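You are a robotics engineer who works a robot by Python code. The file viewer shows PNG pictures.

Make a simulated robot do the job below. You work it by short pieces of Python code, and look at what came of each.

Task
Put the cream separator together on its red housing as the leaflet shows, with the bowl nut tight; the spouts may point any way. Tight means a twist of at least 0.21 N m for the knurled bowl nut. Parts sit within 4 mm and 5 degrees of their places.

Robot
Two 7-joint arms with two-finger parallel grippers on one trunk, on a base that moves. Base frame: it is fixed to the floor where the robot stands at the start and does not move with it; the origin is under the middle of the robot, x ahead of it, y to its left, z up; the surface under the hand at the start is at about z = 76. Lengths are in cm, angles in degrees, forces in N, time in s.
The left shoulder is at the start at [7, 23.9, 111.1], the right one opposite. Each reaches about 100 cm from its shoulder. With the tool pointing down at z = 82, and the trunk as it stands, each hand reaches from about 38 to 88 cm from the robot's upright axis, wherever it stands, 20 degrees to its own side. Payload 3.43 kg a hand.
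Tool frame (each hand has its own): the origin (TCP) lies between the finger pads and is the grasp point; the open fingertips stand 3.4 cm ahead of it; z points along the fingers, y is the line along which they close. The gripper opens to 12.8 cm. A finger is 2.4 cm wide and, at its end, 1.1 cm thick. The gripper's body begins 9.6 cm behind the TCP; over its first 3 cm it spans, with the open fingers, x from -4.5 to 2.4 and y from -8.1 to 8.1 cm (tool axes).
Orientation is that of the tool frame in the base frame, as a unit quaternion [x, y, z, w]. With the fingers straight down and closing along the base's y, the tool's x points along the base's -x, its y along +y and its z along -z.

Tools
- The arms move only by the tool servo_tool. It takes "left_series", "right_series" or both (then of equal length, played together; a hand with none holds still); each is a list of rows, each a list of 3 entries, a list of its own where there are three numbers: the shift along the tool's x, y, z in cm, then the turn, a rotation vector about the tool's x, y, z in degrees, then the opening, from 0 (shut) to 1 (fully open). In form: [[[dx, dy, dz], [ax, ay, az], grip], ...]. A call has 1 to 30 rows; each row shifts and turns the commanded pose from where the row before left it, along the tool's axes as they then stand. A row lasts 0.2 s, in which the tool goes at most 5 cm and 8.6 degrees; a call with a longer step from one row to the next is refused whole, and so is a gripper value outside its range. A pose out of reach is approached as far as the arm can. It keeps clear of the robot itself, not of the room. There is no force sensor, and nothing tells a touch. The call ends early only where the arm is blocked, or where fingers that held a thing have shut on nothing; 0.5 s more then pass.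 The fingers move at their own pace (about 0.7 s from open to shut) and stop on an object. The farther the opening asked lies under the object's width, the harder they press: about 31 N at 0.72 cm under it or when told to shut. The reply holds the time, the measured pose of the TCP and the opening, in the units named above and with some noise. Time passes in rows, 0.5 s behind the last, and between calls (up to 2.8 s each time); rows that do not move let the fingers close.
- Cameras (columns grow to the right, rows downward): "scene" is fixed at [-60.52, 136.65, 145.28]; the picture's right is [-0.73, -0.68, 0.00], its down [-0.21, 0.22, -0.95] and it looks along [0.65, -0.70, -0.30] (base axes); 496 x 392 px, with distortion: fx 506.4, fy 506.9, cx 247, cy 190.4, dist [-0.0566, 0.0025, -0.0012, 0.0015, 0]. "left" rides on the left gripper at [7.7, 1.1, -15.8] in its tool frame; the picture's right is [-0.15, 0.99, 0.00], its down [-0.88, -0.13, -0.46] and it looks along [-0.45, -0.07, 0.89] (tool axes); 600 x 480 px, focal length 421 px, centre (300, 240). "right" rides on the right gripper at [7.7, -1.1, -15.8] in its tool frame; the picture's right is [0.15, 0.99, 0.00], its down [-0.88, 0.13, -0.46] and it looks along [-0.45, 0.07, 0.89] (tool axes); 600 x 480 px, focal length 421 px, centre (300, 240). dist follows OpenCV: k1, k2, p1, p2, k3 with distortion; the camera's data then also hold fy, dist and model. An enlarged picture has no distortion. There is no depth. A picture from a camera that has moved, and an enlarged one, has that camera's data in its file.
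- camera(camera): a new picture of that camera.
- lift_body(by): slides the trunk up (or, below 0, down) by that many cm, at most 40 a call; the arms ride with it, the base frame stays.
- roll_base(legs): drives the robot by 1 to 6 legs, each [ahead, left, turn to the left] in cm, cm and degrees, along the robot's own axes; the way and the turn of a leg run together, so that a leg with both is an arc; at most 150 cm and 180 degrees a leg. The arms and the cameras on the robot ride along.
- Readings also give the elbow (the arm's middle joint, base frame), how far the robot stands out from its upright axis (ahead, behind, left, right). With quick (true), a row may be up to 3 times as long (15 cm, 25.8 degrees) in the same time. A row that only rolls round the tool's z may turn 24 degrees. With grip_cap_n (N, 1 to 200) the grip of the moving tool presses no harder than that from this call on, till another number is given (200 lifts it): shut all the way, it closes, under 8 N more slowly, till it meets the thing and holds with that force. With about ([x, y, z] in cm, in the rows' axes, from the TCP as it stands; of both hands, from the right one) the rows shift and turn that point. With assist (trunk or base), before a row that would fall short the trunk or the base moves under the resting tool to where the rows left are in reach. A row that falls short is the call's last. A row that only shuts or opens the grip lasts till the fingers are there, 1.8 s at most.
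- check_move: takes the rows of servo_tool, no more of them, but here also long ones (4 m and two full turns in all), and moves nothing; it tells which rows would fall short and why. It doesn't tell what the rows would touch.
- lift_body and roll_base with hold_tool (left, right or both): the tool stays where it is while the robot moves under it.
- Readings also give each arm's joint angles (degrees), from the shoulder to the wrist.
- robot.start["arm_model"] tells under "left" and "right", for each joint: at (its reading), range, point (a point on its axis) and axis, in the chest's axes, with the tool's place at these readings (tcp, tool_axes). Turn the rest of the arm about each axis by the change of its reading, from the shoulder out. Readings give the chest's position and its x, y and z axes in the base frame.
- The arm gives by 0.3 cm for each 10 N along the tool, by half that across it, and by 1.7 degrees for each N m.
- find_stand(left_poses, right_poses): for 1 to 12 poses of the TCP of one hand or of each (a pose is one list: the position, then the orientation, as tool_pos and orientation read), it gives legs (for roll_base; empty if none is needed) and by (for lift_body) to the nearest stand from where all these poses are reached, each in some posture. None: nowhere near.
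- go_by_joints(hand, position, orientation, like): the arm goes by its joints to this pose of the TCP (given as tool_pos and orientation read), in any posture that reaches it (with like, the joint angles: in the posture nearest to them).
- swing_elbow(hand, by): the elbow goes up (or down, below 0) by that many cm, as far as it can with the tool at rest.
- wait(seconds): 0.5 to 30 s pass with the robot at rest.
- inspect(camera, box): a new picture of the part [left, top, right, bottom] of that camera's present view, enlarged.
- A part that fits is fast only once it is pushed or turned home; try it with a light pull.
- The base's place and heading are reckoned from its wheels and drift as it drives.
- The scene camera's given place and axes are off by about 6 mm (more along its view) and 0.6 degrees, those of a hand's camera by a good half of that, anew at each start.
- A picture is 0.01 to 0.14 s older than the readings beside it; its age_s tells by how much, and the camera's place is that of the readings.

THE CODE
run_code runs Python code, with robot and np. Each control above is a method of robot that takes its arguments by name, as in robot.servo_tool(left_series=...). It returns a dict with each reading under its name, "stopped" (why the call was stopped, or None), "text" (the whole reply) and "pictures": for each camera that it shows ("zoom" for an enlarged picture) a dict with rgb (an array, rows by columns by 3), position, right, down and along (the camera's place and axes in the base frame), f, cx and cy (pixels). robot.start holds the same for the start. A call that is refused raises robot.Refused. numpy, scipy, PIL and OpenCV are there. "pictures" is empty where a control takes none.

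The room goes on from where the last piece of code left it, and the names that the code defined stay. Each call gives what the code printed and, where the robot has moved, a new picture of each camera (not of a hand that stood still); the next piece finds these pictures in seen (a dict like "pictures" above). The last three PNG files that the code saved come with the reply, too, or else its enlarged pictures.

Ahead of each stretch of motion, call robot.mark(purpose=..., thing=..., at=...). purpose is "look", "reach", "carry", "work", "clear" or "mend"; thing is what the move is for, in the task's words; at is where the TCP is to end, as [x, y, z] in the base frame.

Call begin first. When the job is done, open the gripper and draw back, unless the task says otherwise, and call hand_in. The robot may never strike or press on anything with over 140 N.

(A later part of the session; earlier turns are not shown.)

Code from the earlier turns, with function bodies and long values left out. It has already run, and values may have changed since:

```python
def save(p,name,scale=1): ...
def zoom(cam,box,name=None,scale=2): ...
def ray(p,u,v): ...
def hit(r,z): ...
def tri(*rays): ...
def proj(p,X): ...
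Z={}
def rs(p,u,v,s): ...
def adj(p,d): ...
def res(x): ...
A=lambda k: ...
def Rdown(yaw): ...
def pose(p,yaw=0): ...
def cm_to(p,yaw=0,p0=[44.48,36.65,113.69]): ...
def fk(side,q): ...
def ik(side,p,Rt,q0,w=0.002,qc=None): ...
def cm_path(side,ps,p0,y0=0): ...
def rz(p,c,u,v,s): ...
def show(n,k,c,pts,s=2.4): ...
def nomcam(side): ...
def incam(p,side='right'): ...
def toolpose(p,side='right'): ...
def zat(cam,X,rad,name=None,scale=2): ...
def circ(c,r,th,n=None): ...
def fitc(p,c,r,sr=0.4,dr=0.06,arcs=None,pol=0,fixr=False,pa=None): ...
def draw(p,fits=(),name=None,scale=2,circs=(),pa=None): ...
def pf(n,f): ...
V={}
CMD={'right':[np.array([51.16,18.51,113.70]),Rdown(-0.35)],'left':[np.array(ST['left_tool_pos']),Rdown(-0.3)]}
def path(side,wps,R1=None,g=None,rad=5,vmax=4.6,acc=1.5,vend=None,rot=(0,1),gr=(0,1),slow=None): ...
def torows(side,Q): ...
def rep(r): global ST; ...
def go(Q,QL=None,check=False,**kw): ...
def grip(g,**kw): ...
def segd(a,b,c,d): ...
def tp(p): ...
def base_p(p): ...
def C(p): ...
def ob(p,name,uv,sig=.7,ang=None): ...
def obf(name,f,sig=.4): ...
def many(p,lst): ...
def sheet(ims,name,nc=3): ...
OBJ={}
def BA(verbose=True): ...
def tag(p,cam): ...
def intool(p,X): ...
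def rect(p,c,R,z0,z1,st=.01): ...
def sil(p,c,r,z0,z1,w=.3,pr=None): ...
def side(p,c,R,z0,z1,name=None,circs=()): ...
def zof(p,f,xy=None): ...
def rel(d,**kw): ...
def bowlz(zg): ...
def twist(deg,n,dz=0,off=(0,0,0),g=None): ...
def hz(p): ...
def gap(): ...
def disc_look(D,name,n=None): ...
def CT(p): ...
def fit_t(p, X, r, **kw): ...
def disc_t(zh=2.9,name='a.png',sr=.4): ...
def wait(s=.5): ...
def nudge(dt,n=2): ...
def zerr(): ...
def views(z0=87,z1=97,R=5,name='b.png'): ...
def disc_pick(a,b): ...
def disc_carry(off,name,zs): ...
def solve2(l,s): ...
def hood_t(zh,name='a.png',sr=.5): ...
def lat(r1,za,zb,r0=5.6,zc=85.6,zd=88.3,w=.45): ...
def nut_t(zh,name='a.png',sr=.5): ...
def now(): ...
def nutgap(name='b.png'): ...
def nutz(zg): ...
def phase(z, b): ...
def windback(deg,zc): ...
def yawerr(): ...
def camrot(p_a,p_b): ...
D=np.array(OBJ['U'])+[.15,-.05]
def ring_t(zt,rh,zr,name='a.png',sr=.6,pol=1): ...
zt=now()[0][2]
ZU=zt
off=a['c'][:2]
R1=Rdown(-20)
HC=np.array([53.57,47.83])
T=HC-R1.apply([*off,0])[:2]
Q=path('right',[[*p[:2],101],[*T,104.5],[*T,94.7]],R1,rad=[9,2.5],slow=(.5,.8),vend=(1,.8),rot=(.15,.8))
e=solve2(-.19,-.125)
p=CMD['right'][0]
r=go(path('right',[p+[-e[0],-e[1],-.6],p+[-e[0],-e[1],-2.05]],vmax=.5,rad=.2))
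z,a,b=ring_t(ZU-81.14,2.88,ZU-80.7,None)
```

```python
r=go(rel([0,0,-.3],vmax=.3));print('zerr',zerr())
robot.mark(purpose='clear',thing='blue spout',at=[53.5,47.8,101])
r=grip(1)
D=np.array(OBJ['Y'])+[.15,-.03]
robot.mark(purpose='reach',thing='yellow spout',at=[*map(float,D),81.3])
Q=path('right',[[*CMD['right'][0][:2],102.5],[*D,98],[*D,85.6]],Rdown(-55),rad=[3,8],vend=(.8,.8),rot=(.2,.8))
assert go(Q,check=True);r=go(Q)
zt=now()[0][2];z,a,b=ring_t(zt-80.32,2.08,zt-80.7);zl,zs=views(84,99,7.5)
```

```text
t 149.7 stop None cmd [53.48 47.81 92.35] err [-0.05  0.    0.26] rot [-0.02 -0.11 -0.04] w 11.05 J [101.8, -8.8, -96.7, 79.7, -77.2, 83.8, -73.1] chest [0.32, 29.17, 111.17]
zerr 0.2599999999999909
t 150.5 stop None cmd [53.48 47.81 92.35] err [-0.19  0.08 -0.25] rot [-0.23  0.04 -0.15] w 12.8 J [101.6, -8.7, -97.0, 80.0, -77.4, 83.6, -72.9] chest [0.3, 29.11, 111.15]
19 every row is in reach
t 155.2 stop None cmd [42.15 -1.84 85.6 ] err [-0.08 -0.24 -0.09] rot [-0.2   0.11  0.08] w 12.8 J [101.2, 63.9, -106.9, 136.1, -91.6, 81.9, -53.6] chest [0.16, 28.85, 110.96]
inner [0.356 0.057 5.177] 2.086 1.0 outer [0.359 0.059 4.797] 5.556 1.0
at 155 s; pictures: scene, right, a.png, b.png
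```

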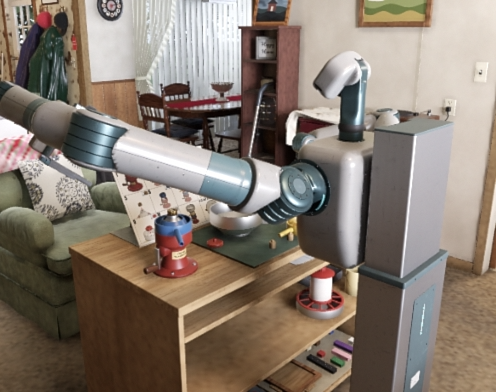

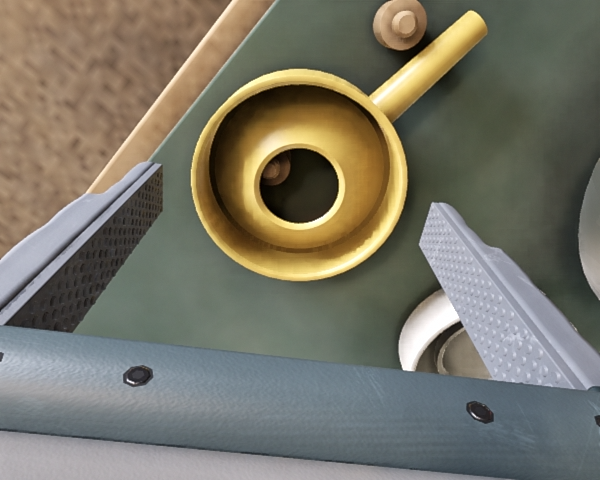

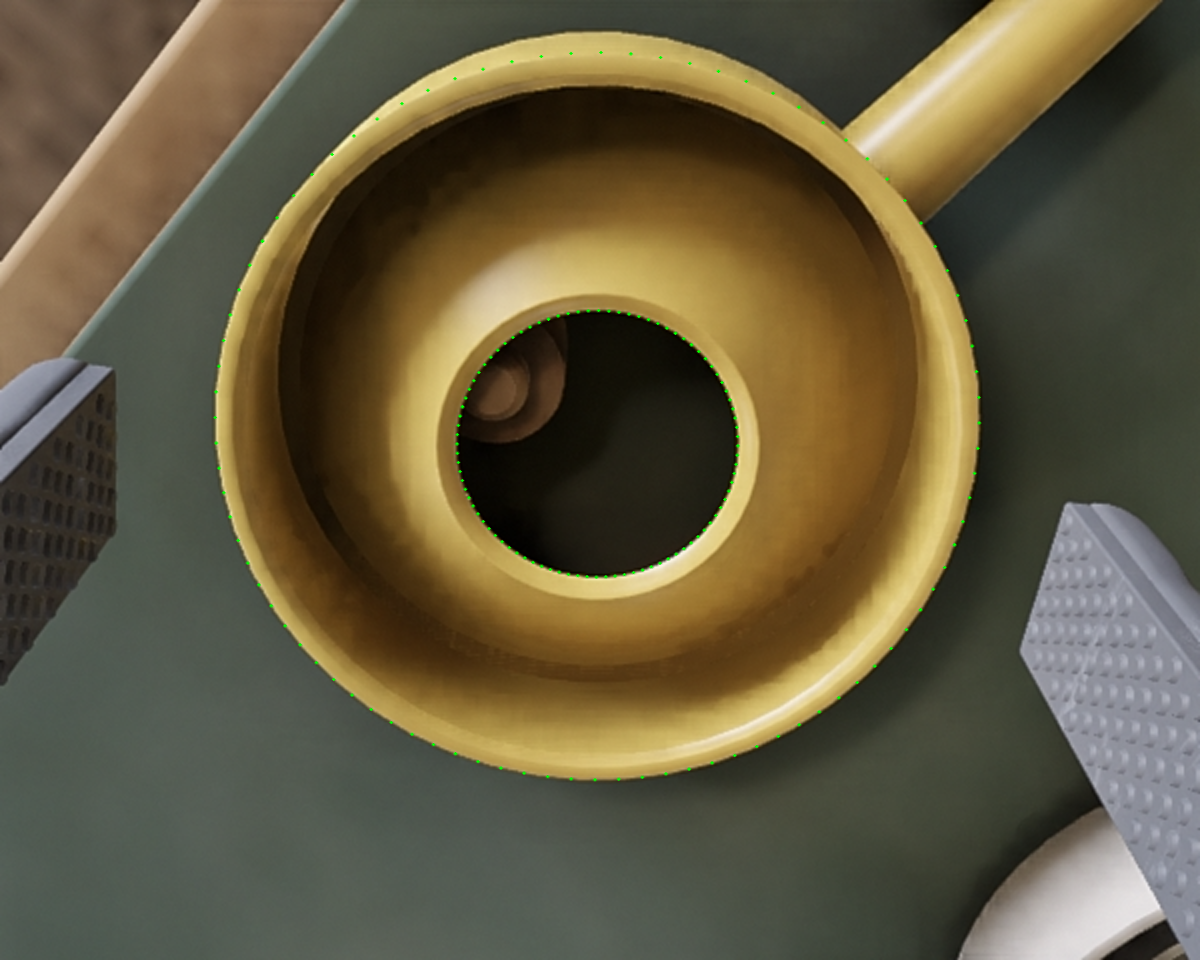

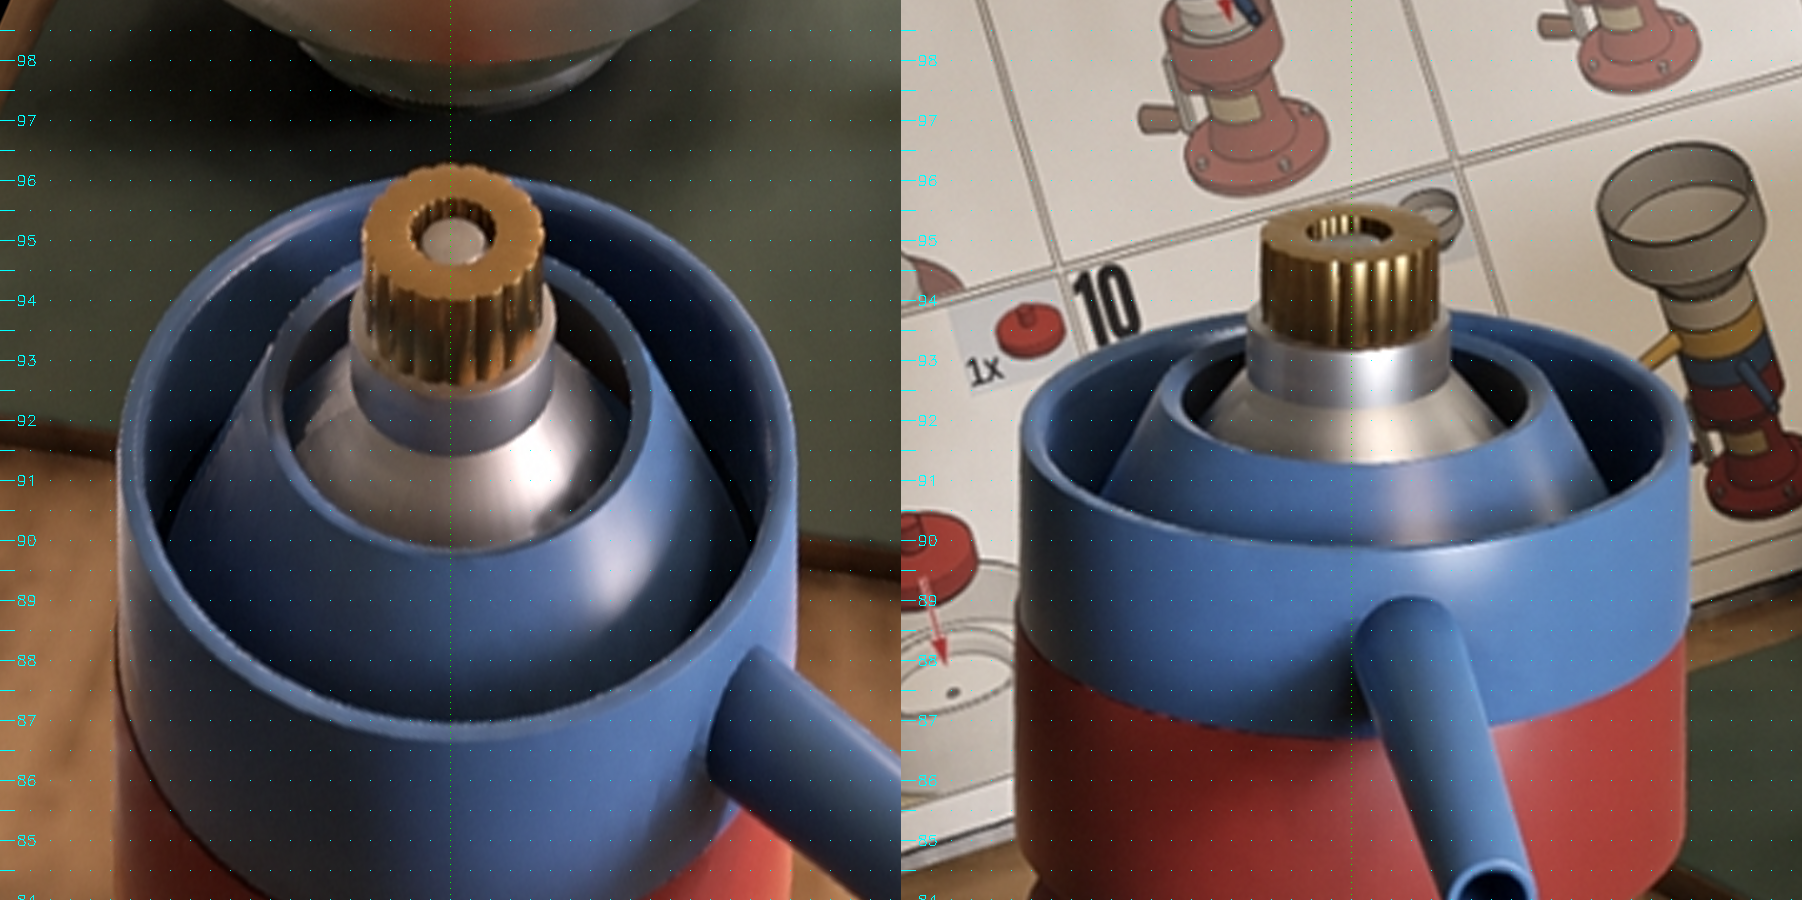

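```python
d=CMD['right'][1].apply([.3,.05,0]);p=CMD['right'][0]
r=go(path('right',[p+d+[0,0,-1.2],p+d+[0,0,-4.1]],vmax=1.6,rad=.5));r=grip(0);assert 10.8<r['right_width']<11.4
zt=now()[0][2];ZY=zt;z,a,b=ring_t(zt-80.32,2.08,zt-80.7,None)
off=a['c'][:2];R1=Rdown(-25);HC=np.array([53.5,47.84]);T=HC-R1.apply([*off,0])[:2];p=CMD['right'][0]
robot.mark(purpose='carry',thing='yellow spout',at=[float(T[0]),float(T[1]),95.9])
Q=path('right',[[*p[:2],102],[*T,104.5],[*T,97.7]],R1,rad=[9,2.5],slow=(1.5,1.0),vend=(1,.8),rot=(.2,.8))
assert go(Q,check=True);r=go(Q)
z,a,b=ring_t(ZY-80.32,2.08,ZY-80.7);zl,zs=views(86,101,7.5)
```

```text
t 156.5 stop None cmd [42.01 -1.56 81.5 ] err [-0.14  0.01  0.02] rot [-0.3   0.16 -0.13] w 12.8 J [95.8, 62.8, -108.6, 135.7, -98.0, 78.9, -51.9] chest [0.17, 28.85, 110.96]
t 157.4 stop None cmd [42.01 -1.56 81.5 ] err [-0.14 -0.01  0.02] rot [-0.1   0.05  0.08] w 11.04 J [95.7, 62.8, -108.6, 135.6, -98.0, 78.8, -52.1] chest [0.14, 28.86, 110.96]
inner [-0.114 -0.024  1.041] 2.092 1.0 outer [-0.114 -0.023  0.661] 5.566 0.86
21 every row is in reach
t 162.7 stop None cmd [53.41 47.91 97.7 ] err [-0.11  0.08 -0.27] rot [-0.22  0.05 -0.07] w 11.04 J [106.6, -9.2, -95.2, 77.9, -72.5, 86.1, -69.5] chest [0.32, 29.02, 111.01]
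inner [-0.113 -0.026  1.041] 2.093 1.0 outer [-0.115 -0.028  0.661] 5.556 0.87
at 163 s; pictures: scene, right, a.png, b.png
```

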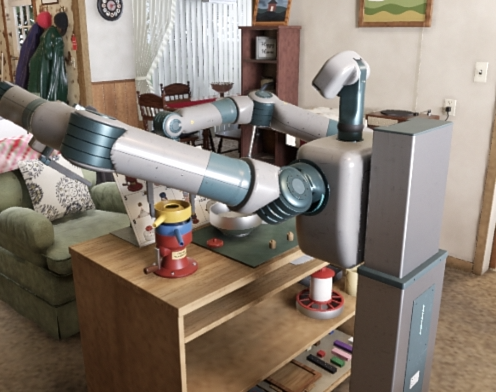

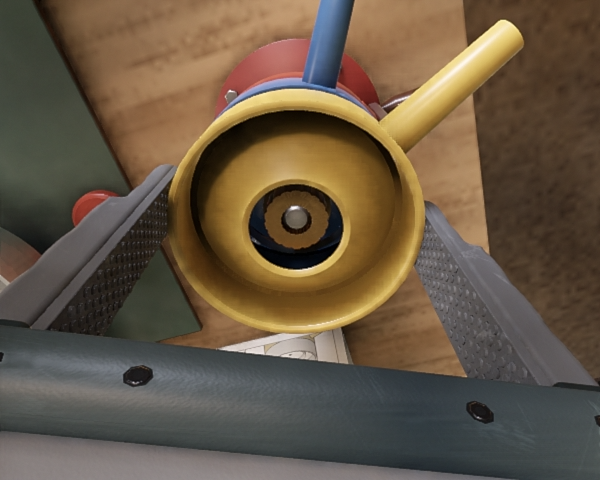

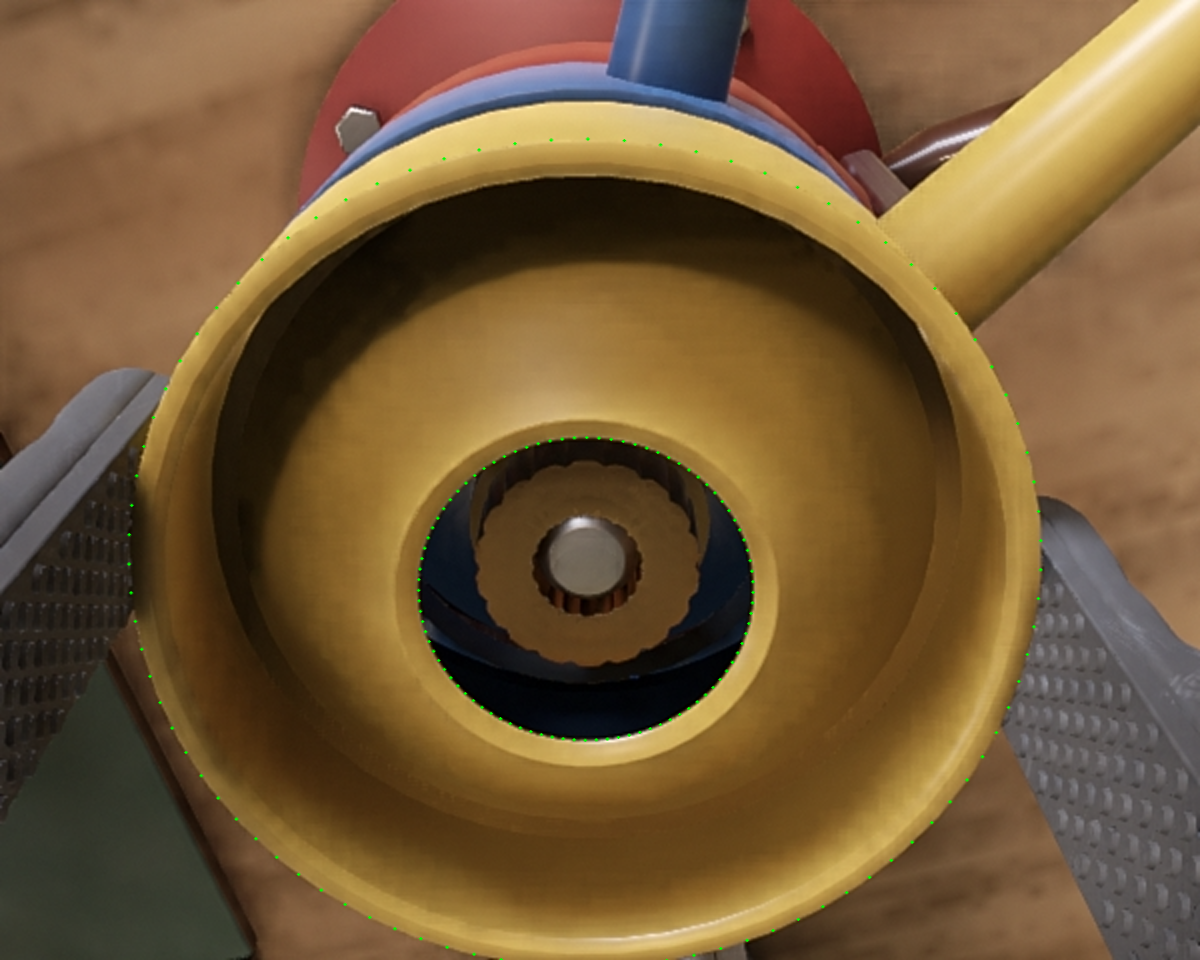

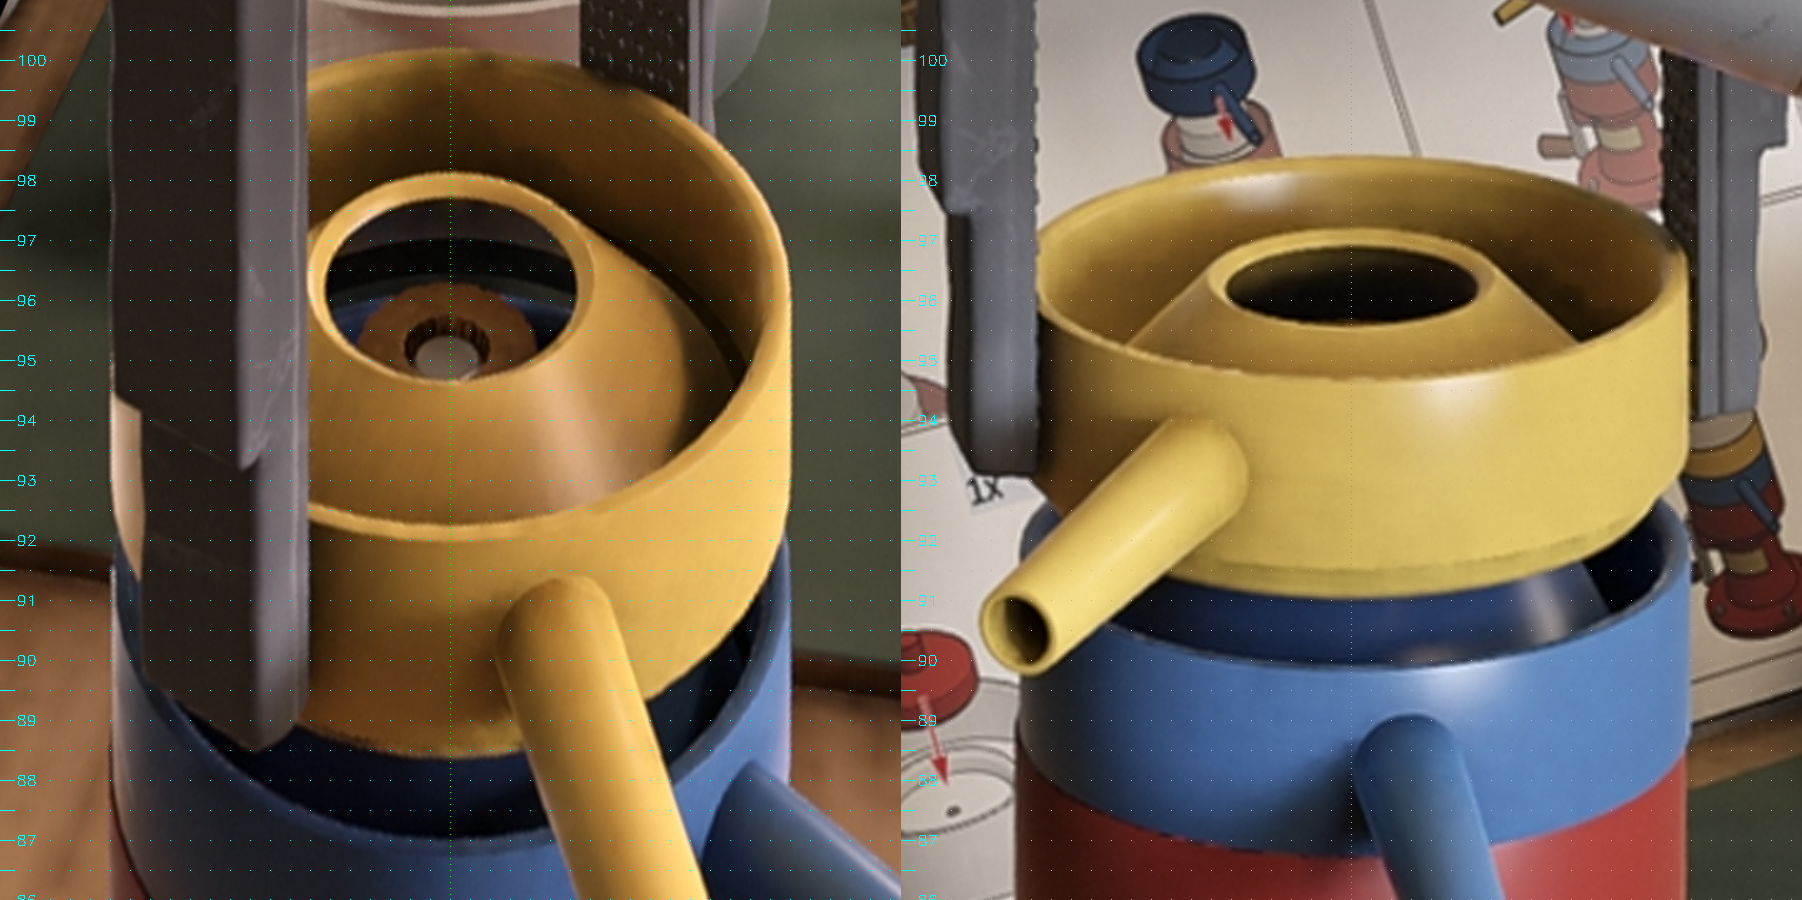

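```python
r=go(rel([.01,0,-2.0],vmax=.5));zl,zs=views(86,101,7.5)
side(Z['s_b'],OBJ['C'],6.5,74,84,'a.png');
```

```text
t 164.1 stop None cmd [53.42 47.91 95.7 ] err [-0.21 -0.07  0.09] rot [-0.14 -0.09 -0.07] w 11.04 J [105.2, -9.0, -96.0, 78.8, -73.7, 84.8, -69.0] chest [0.23, 28.97, 110.9]
at 164 s; pictures: scene, right, b.png, a.png
```

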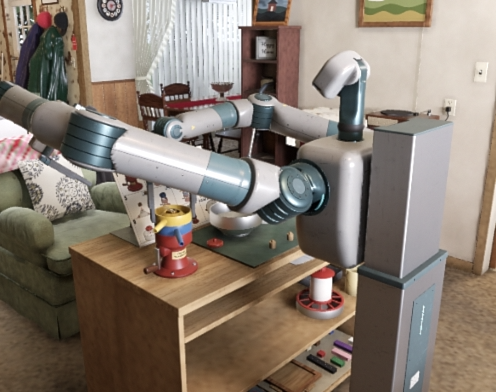

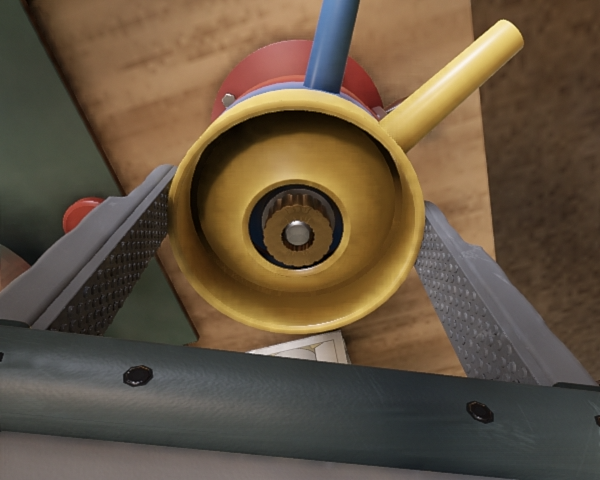

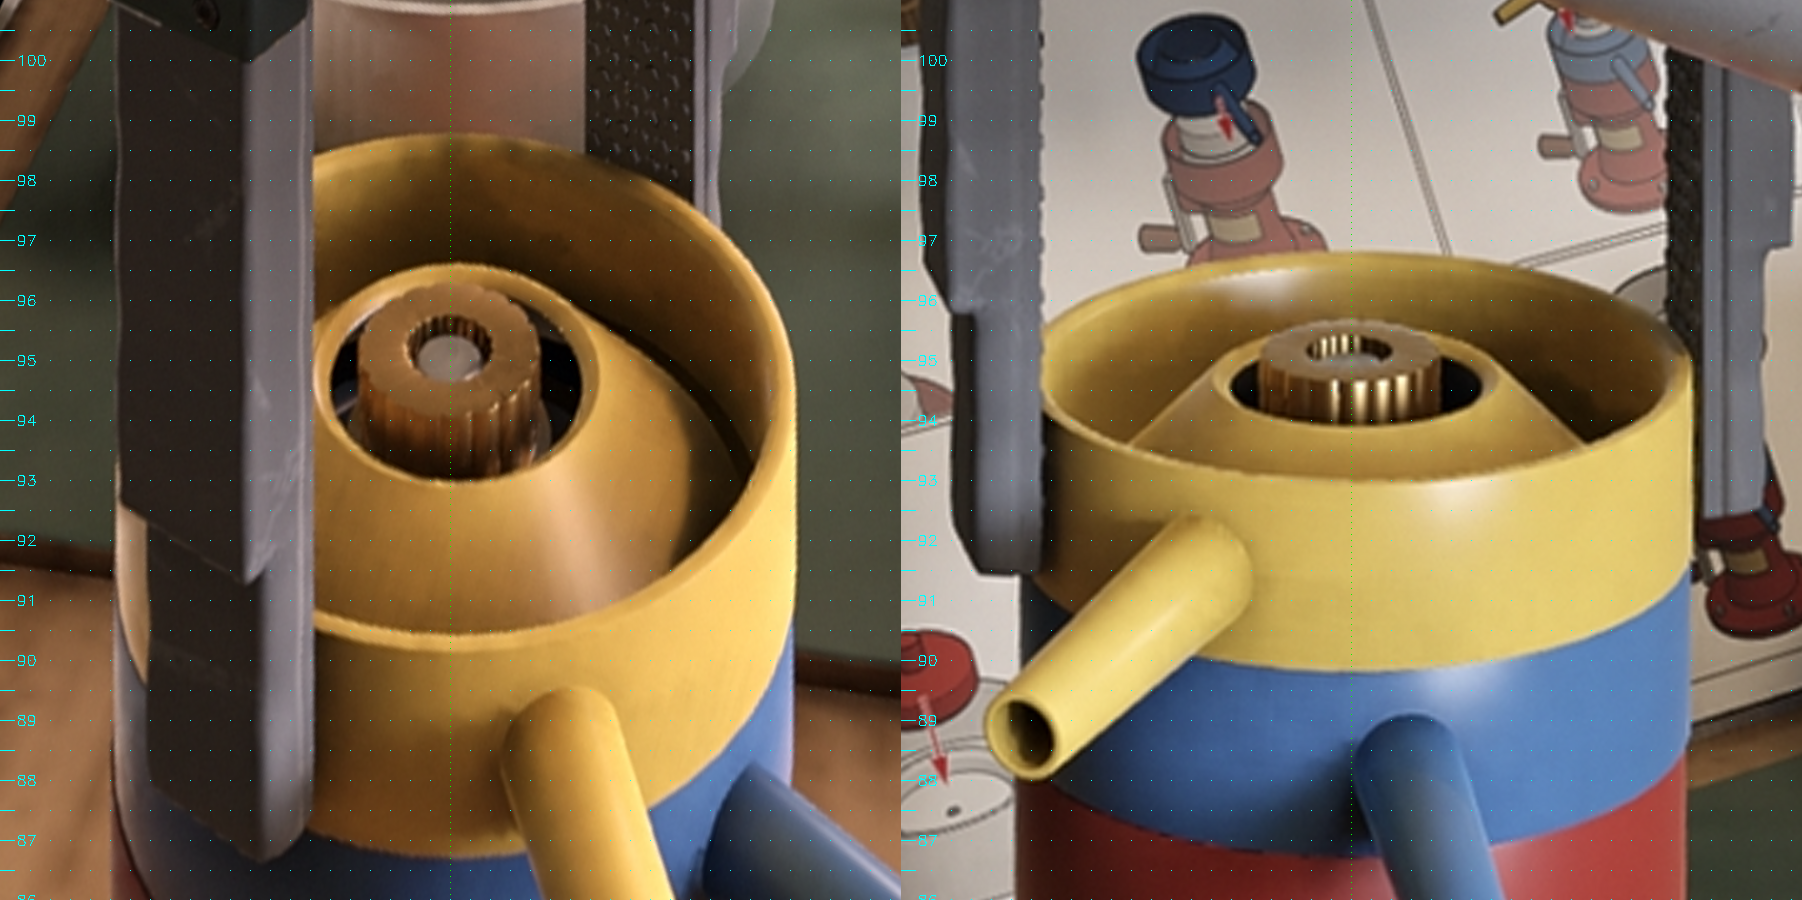

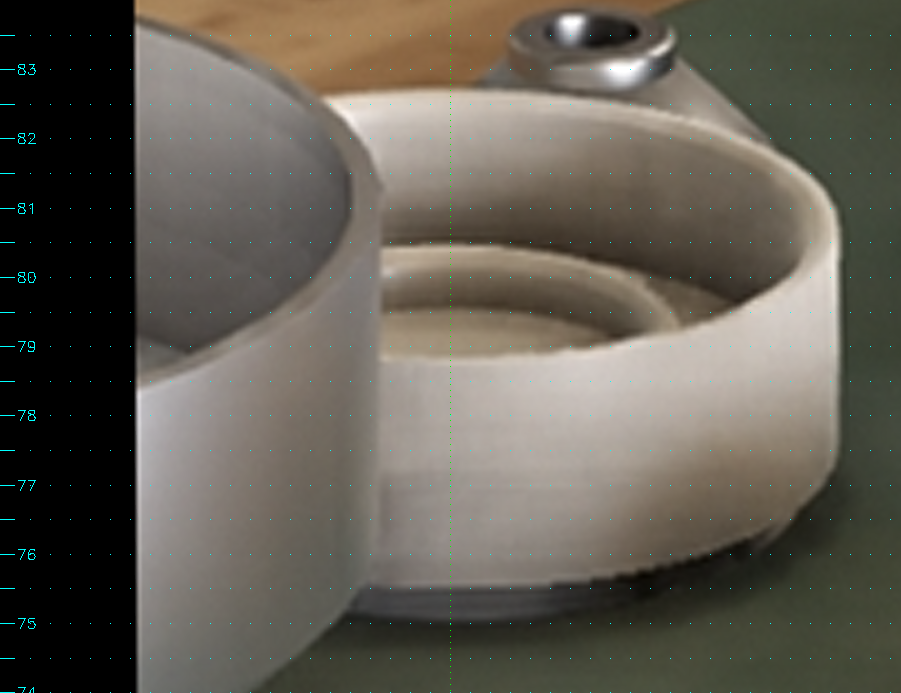

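```python
robot.mark(purpose='clear',thing='yellow spout',at=[53.4,47.9,102])
r=grip(1)
D=np.array(OBJ['C'])+[.13,0]
robot.mark(purpose='reach',thing='float chamber',at=[*map(float,D),81.4])
Q=path('right',[[*CMD['right'][0][:2],103.5],[*D,98],[*D,85.6]],Rdown(-50),rad=[3,7],vend=(.8,.8),rot=(.2,.8))
assert go(Q,check=True);r=go(Q)
def ch_t(zt,name='a.png'):
    z=tag(zoom('right',[130,65,470,337]),'r')
    b=fit_t(z,[0,0,zt-80.75],5.6,sr=.6,dr=.06,arcs=[(105,255),(-75,-50),(50,75)]);a=fit_t(z,[*b['c'][:2],zt-78.5],.28,sr=.3,dr=.03,pol=1)
    print('hole',a['c'],round(a['r'],3),round(a['inl'],2),'outer',b['c'],round(b['r'],3),round(b['inl'],2));draw(z,[a,b],name);return z,a,b
z,a,b=ch_t(now()[0][2]);zl,zs=views(86,101,7.5)
```

```text
t 164.8 stop None cmd [53.42 47.91 95.7 ] err [-0.22  0.14 -0.2 ] rot [-0.11  0.02 -0.07] w 12.74 J [105.1, -9.1, -96.2, 78.8, -73.9, 84.7, -68.9] chest [0.35, 28.99, 111.02]
19 every row is in reach
t 169.2 stop None cmd [60.1  -2.19 85.6 ] err [-0.17  0.1  -0.04] rot [-0.26 -0.01  0.2 ] w 12.74 J [98.9, 49.8, -105.6, 103.0, -86.7, 80.1, -78.4] chest [0.34, 28.73, 111.2]
hole [-0.033 -0.049  6.956] 0.283 1.0 outer [-0.033 -0.053  4.706] 5.604 1.0
at 169 s; pictures: scene, right, a.png, b.png
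```

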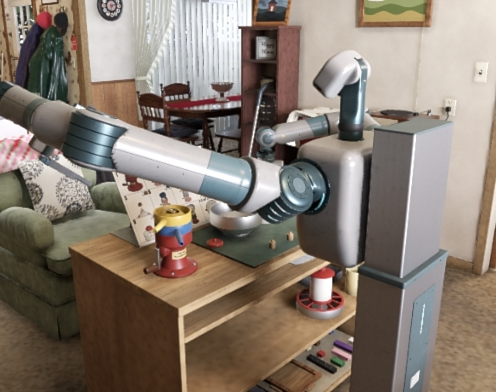

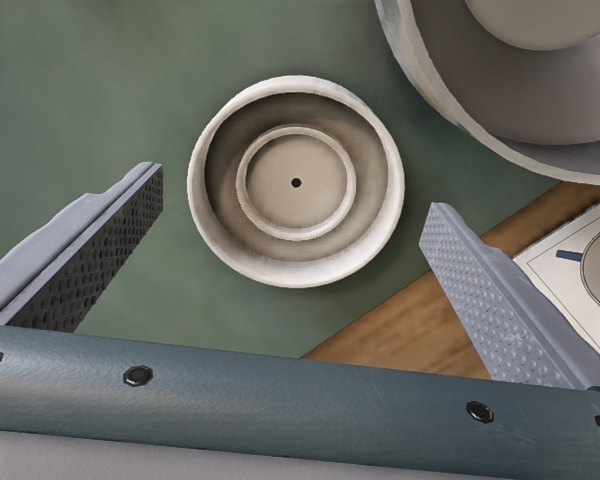

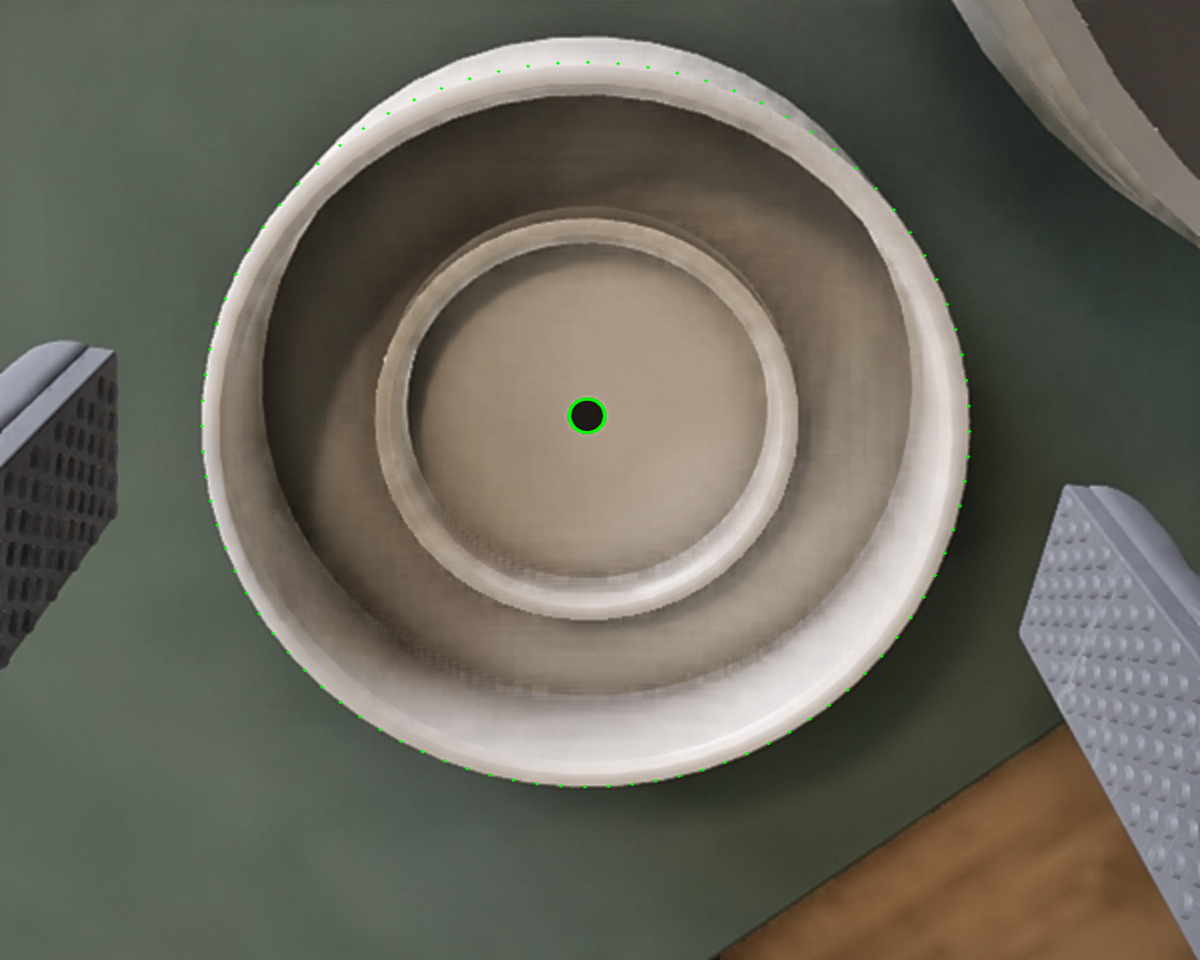

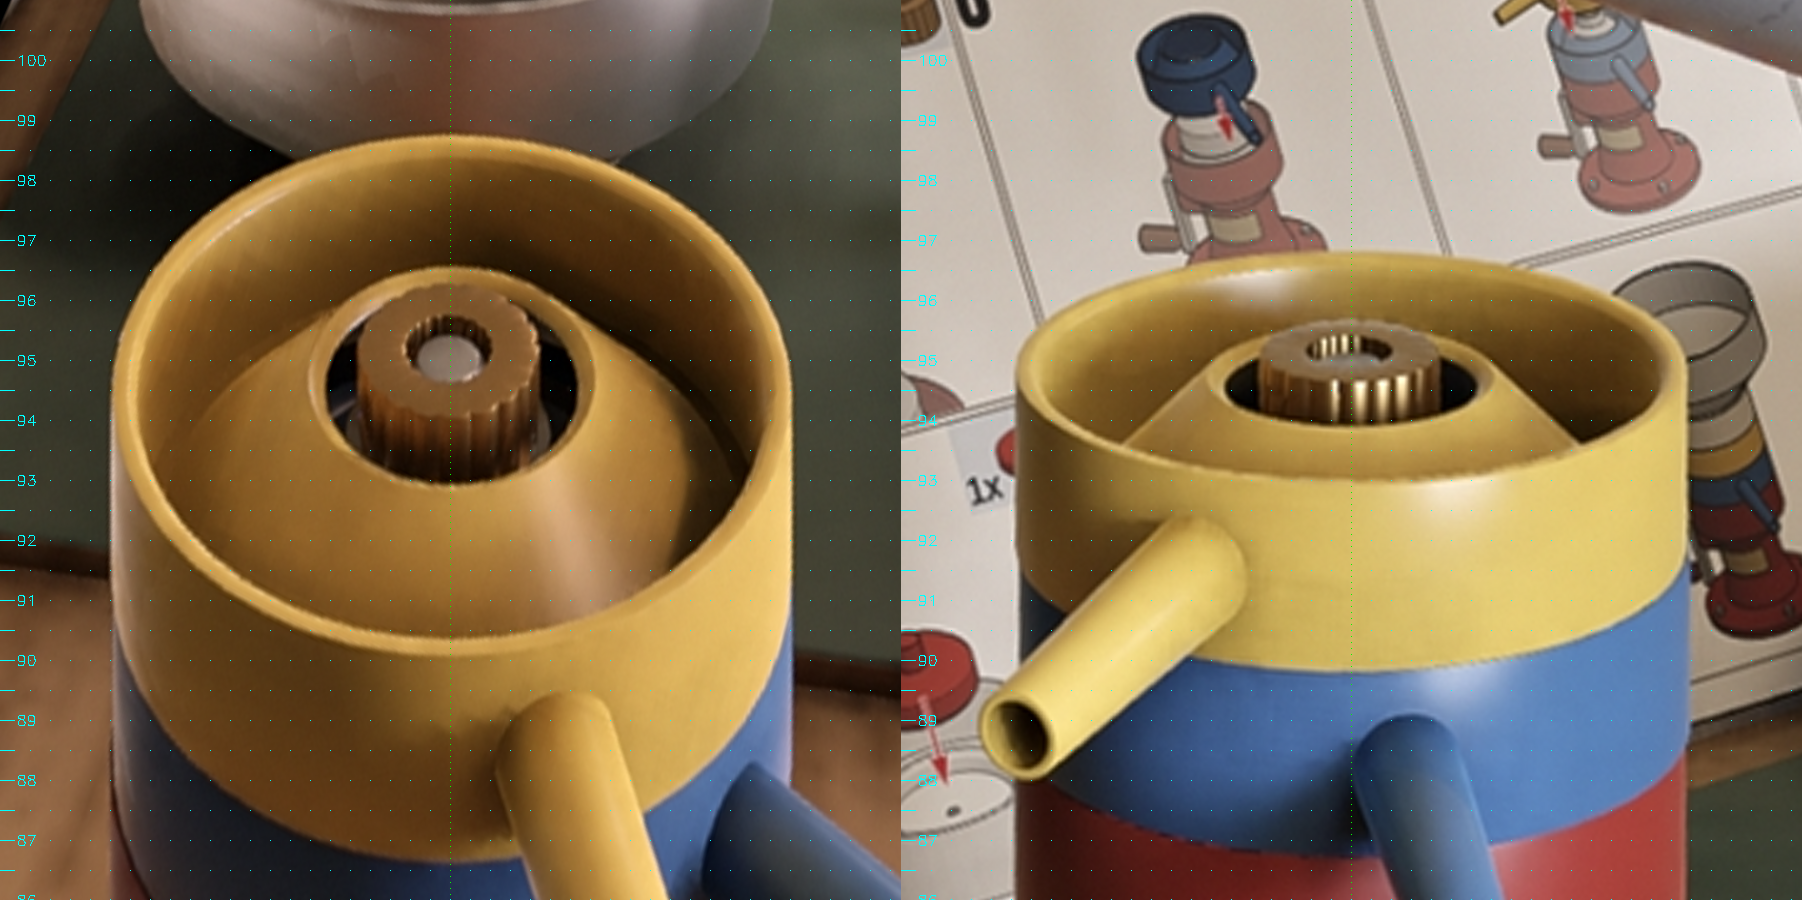

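```python
V['ch']=z
r=go(rel([0,0,-4.1],vmax=1.6));r=grip(0);assert 10.8<r['right_width']<11.4
ZC=now()[0][2];z,a,b=ch_t(ZC,None)
off=a['c'][:2];R1=Rdown(-22);HC=np.array([53.52,47.85]);T=HC-R1.apply([*off,0])[:2];p=CMD['right'][0]
robot.mark(purpose='carry',thing='float chamber',at=[float(T[0]),float(T[1]),99.0])
Q=path('right',[[*p[:2],102.5],[*T,105],[*T,100.8]],R1,rad=[9,2.5],slow=(.5,.8),vend=(1,.8),rot=(.2,.8))
assert go(Q,check=True);r=go(Q)
z,a,b=ch_t(ZC);zl,zs=views(89,104,7.5)
```

```text
t 170.7 stop None cmd [60.1  -2.19 81.5 ] err [-0.21 -0.01 -0.16] rot [-0.26 -0.01  0.2 ] w 12.74 J [94.9, 49.5, -106.4, 102.2, -89.9, 76.9, -78.2] chest [0.35, 28.73, 111.2]
t 171.6 stop None cmd [60.1  -2.19 81.5 ] err [-0.21  0.01 -0.15] rot [-0.36  0.04  0.2 ] w 11.13 J [94.9, 49.4, -106.4, 102.1, -89.8, 77.0, -78.3] chest [0.35, 28.73, 111.2]
hole [ 0.054 -0.023  2.793] 0.284 1.0 outer [ 0.054 -0.022  0.543] 5.604 0.99
20 every row is in reach
t 176.2 stop None cmd [ 53.58  47.85 100.8 ] err [-0.12  0.1  -0.36] rot [0.  0.  0.1] w 11.13 J [109.1, -9.1, -94.1, 76.4, -70.3, 87.7, -73.9] chest [0.38, 28.98, 111.05]
hole [ 0.054 -0.018  2.793] 0.284 1.0 outer [ 0.057 -0.025  0.543] 5.597 0.9
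at 176 s; pictures: scene, right, a.png, b.png
```

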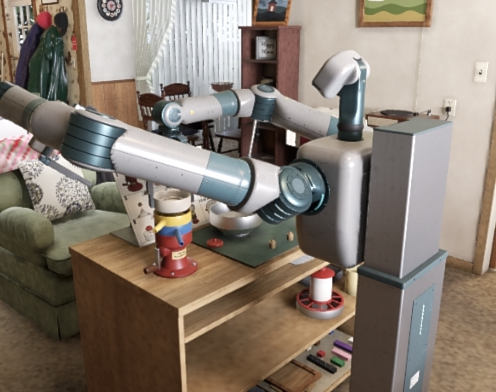

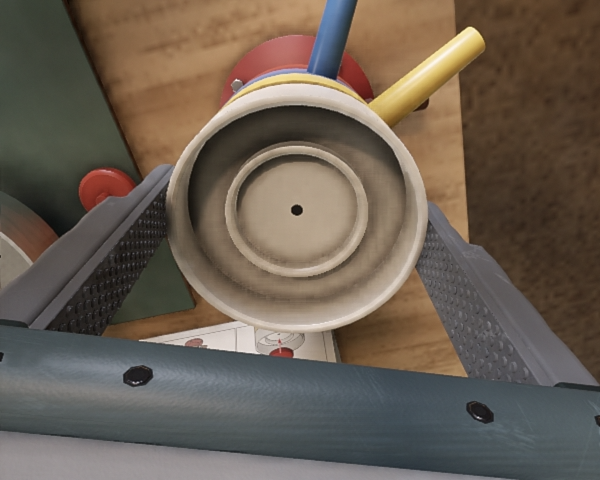

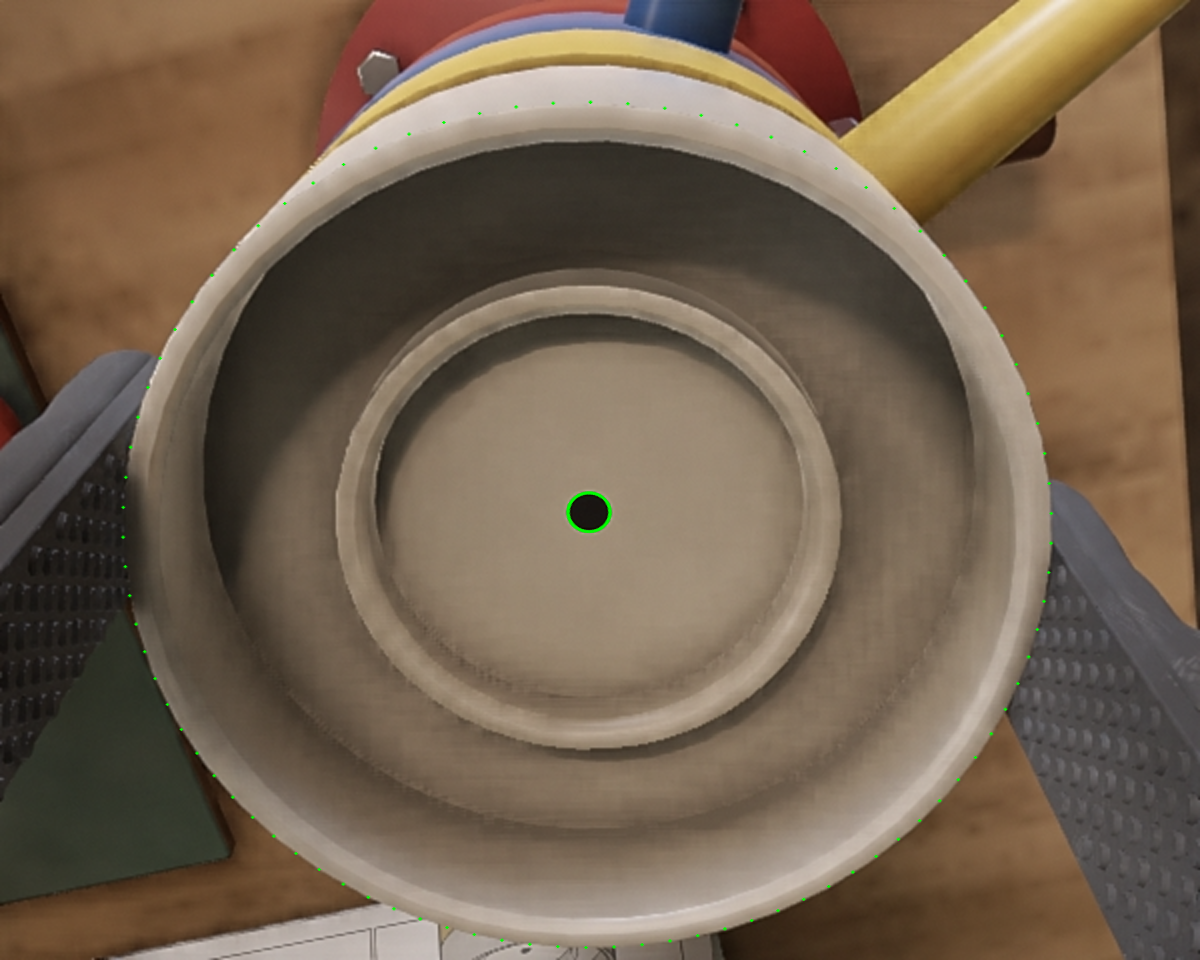

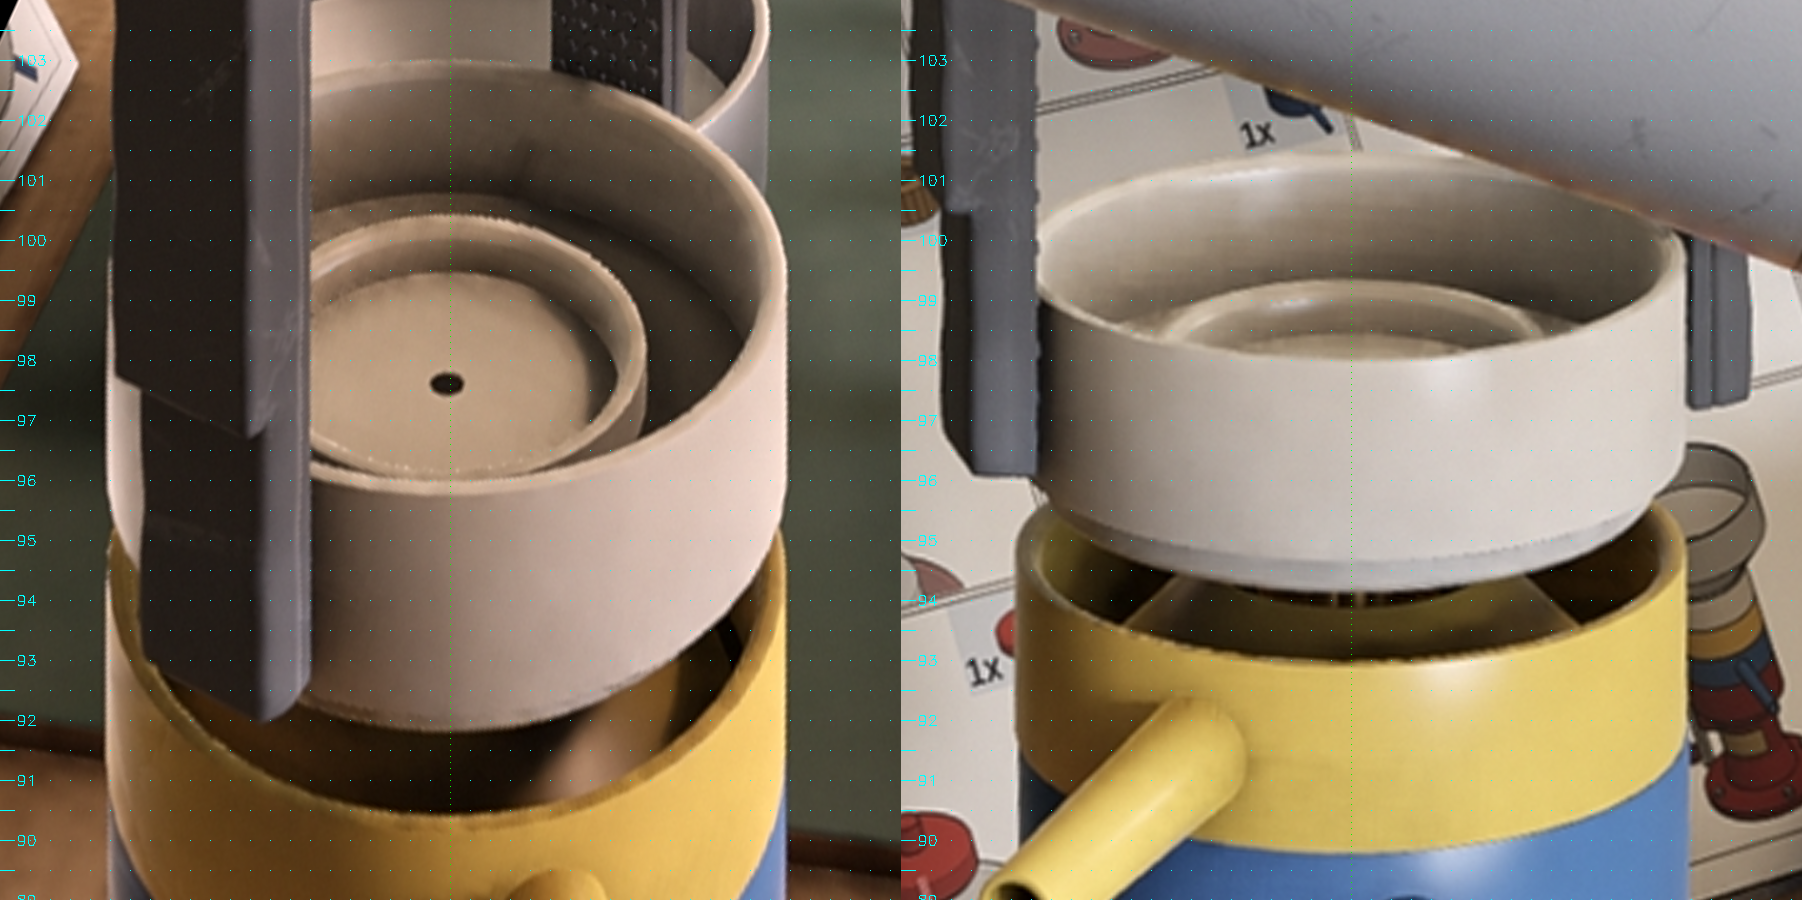

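```python
r=go(rel([0,0,-2.0],vmax=.5));zl,zs=views(89,104,7.5)
```

```text
t 177.4 stop None cmd [53.58 47.85 98.8 ] err [-0.16  0.02 -0.05] rot [-0.25 -0.07 -0.01] w 11.13 J [107.8, -9.0, -95.0, 77.3, -71.4, 86.5, -73.4] chest [0.37, 28.97, 111.06]
at 177 s; pictures: scene, right, b.png
```

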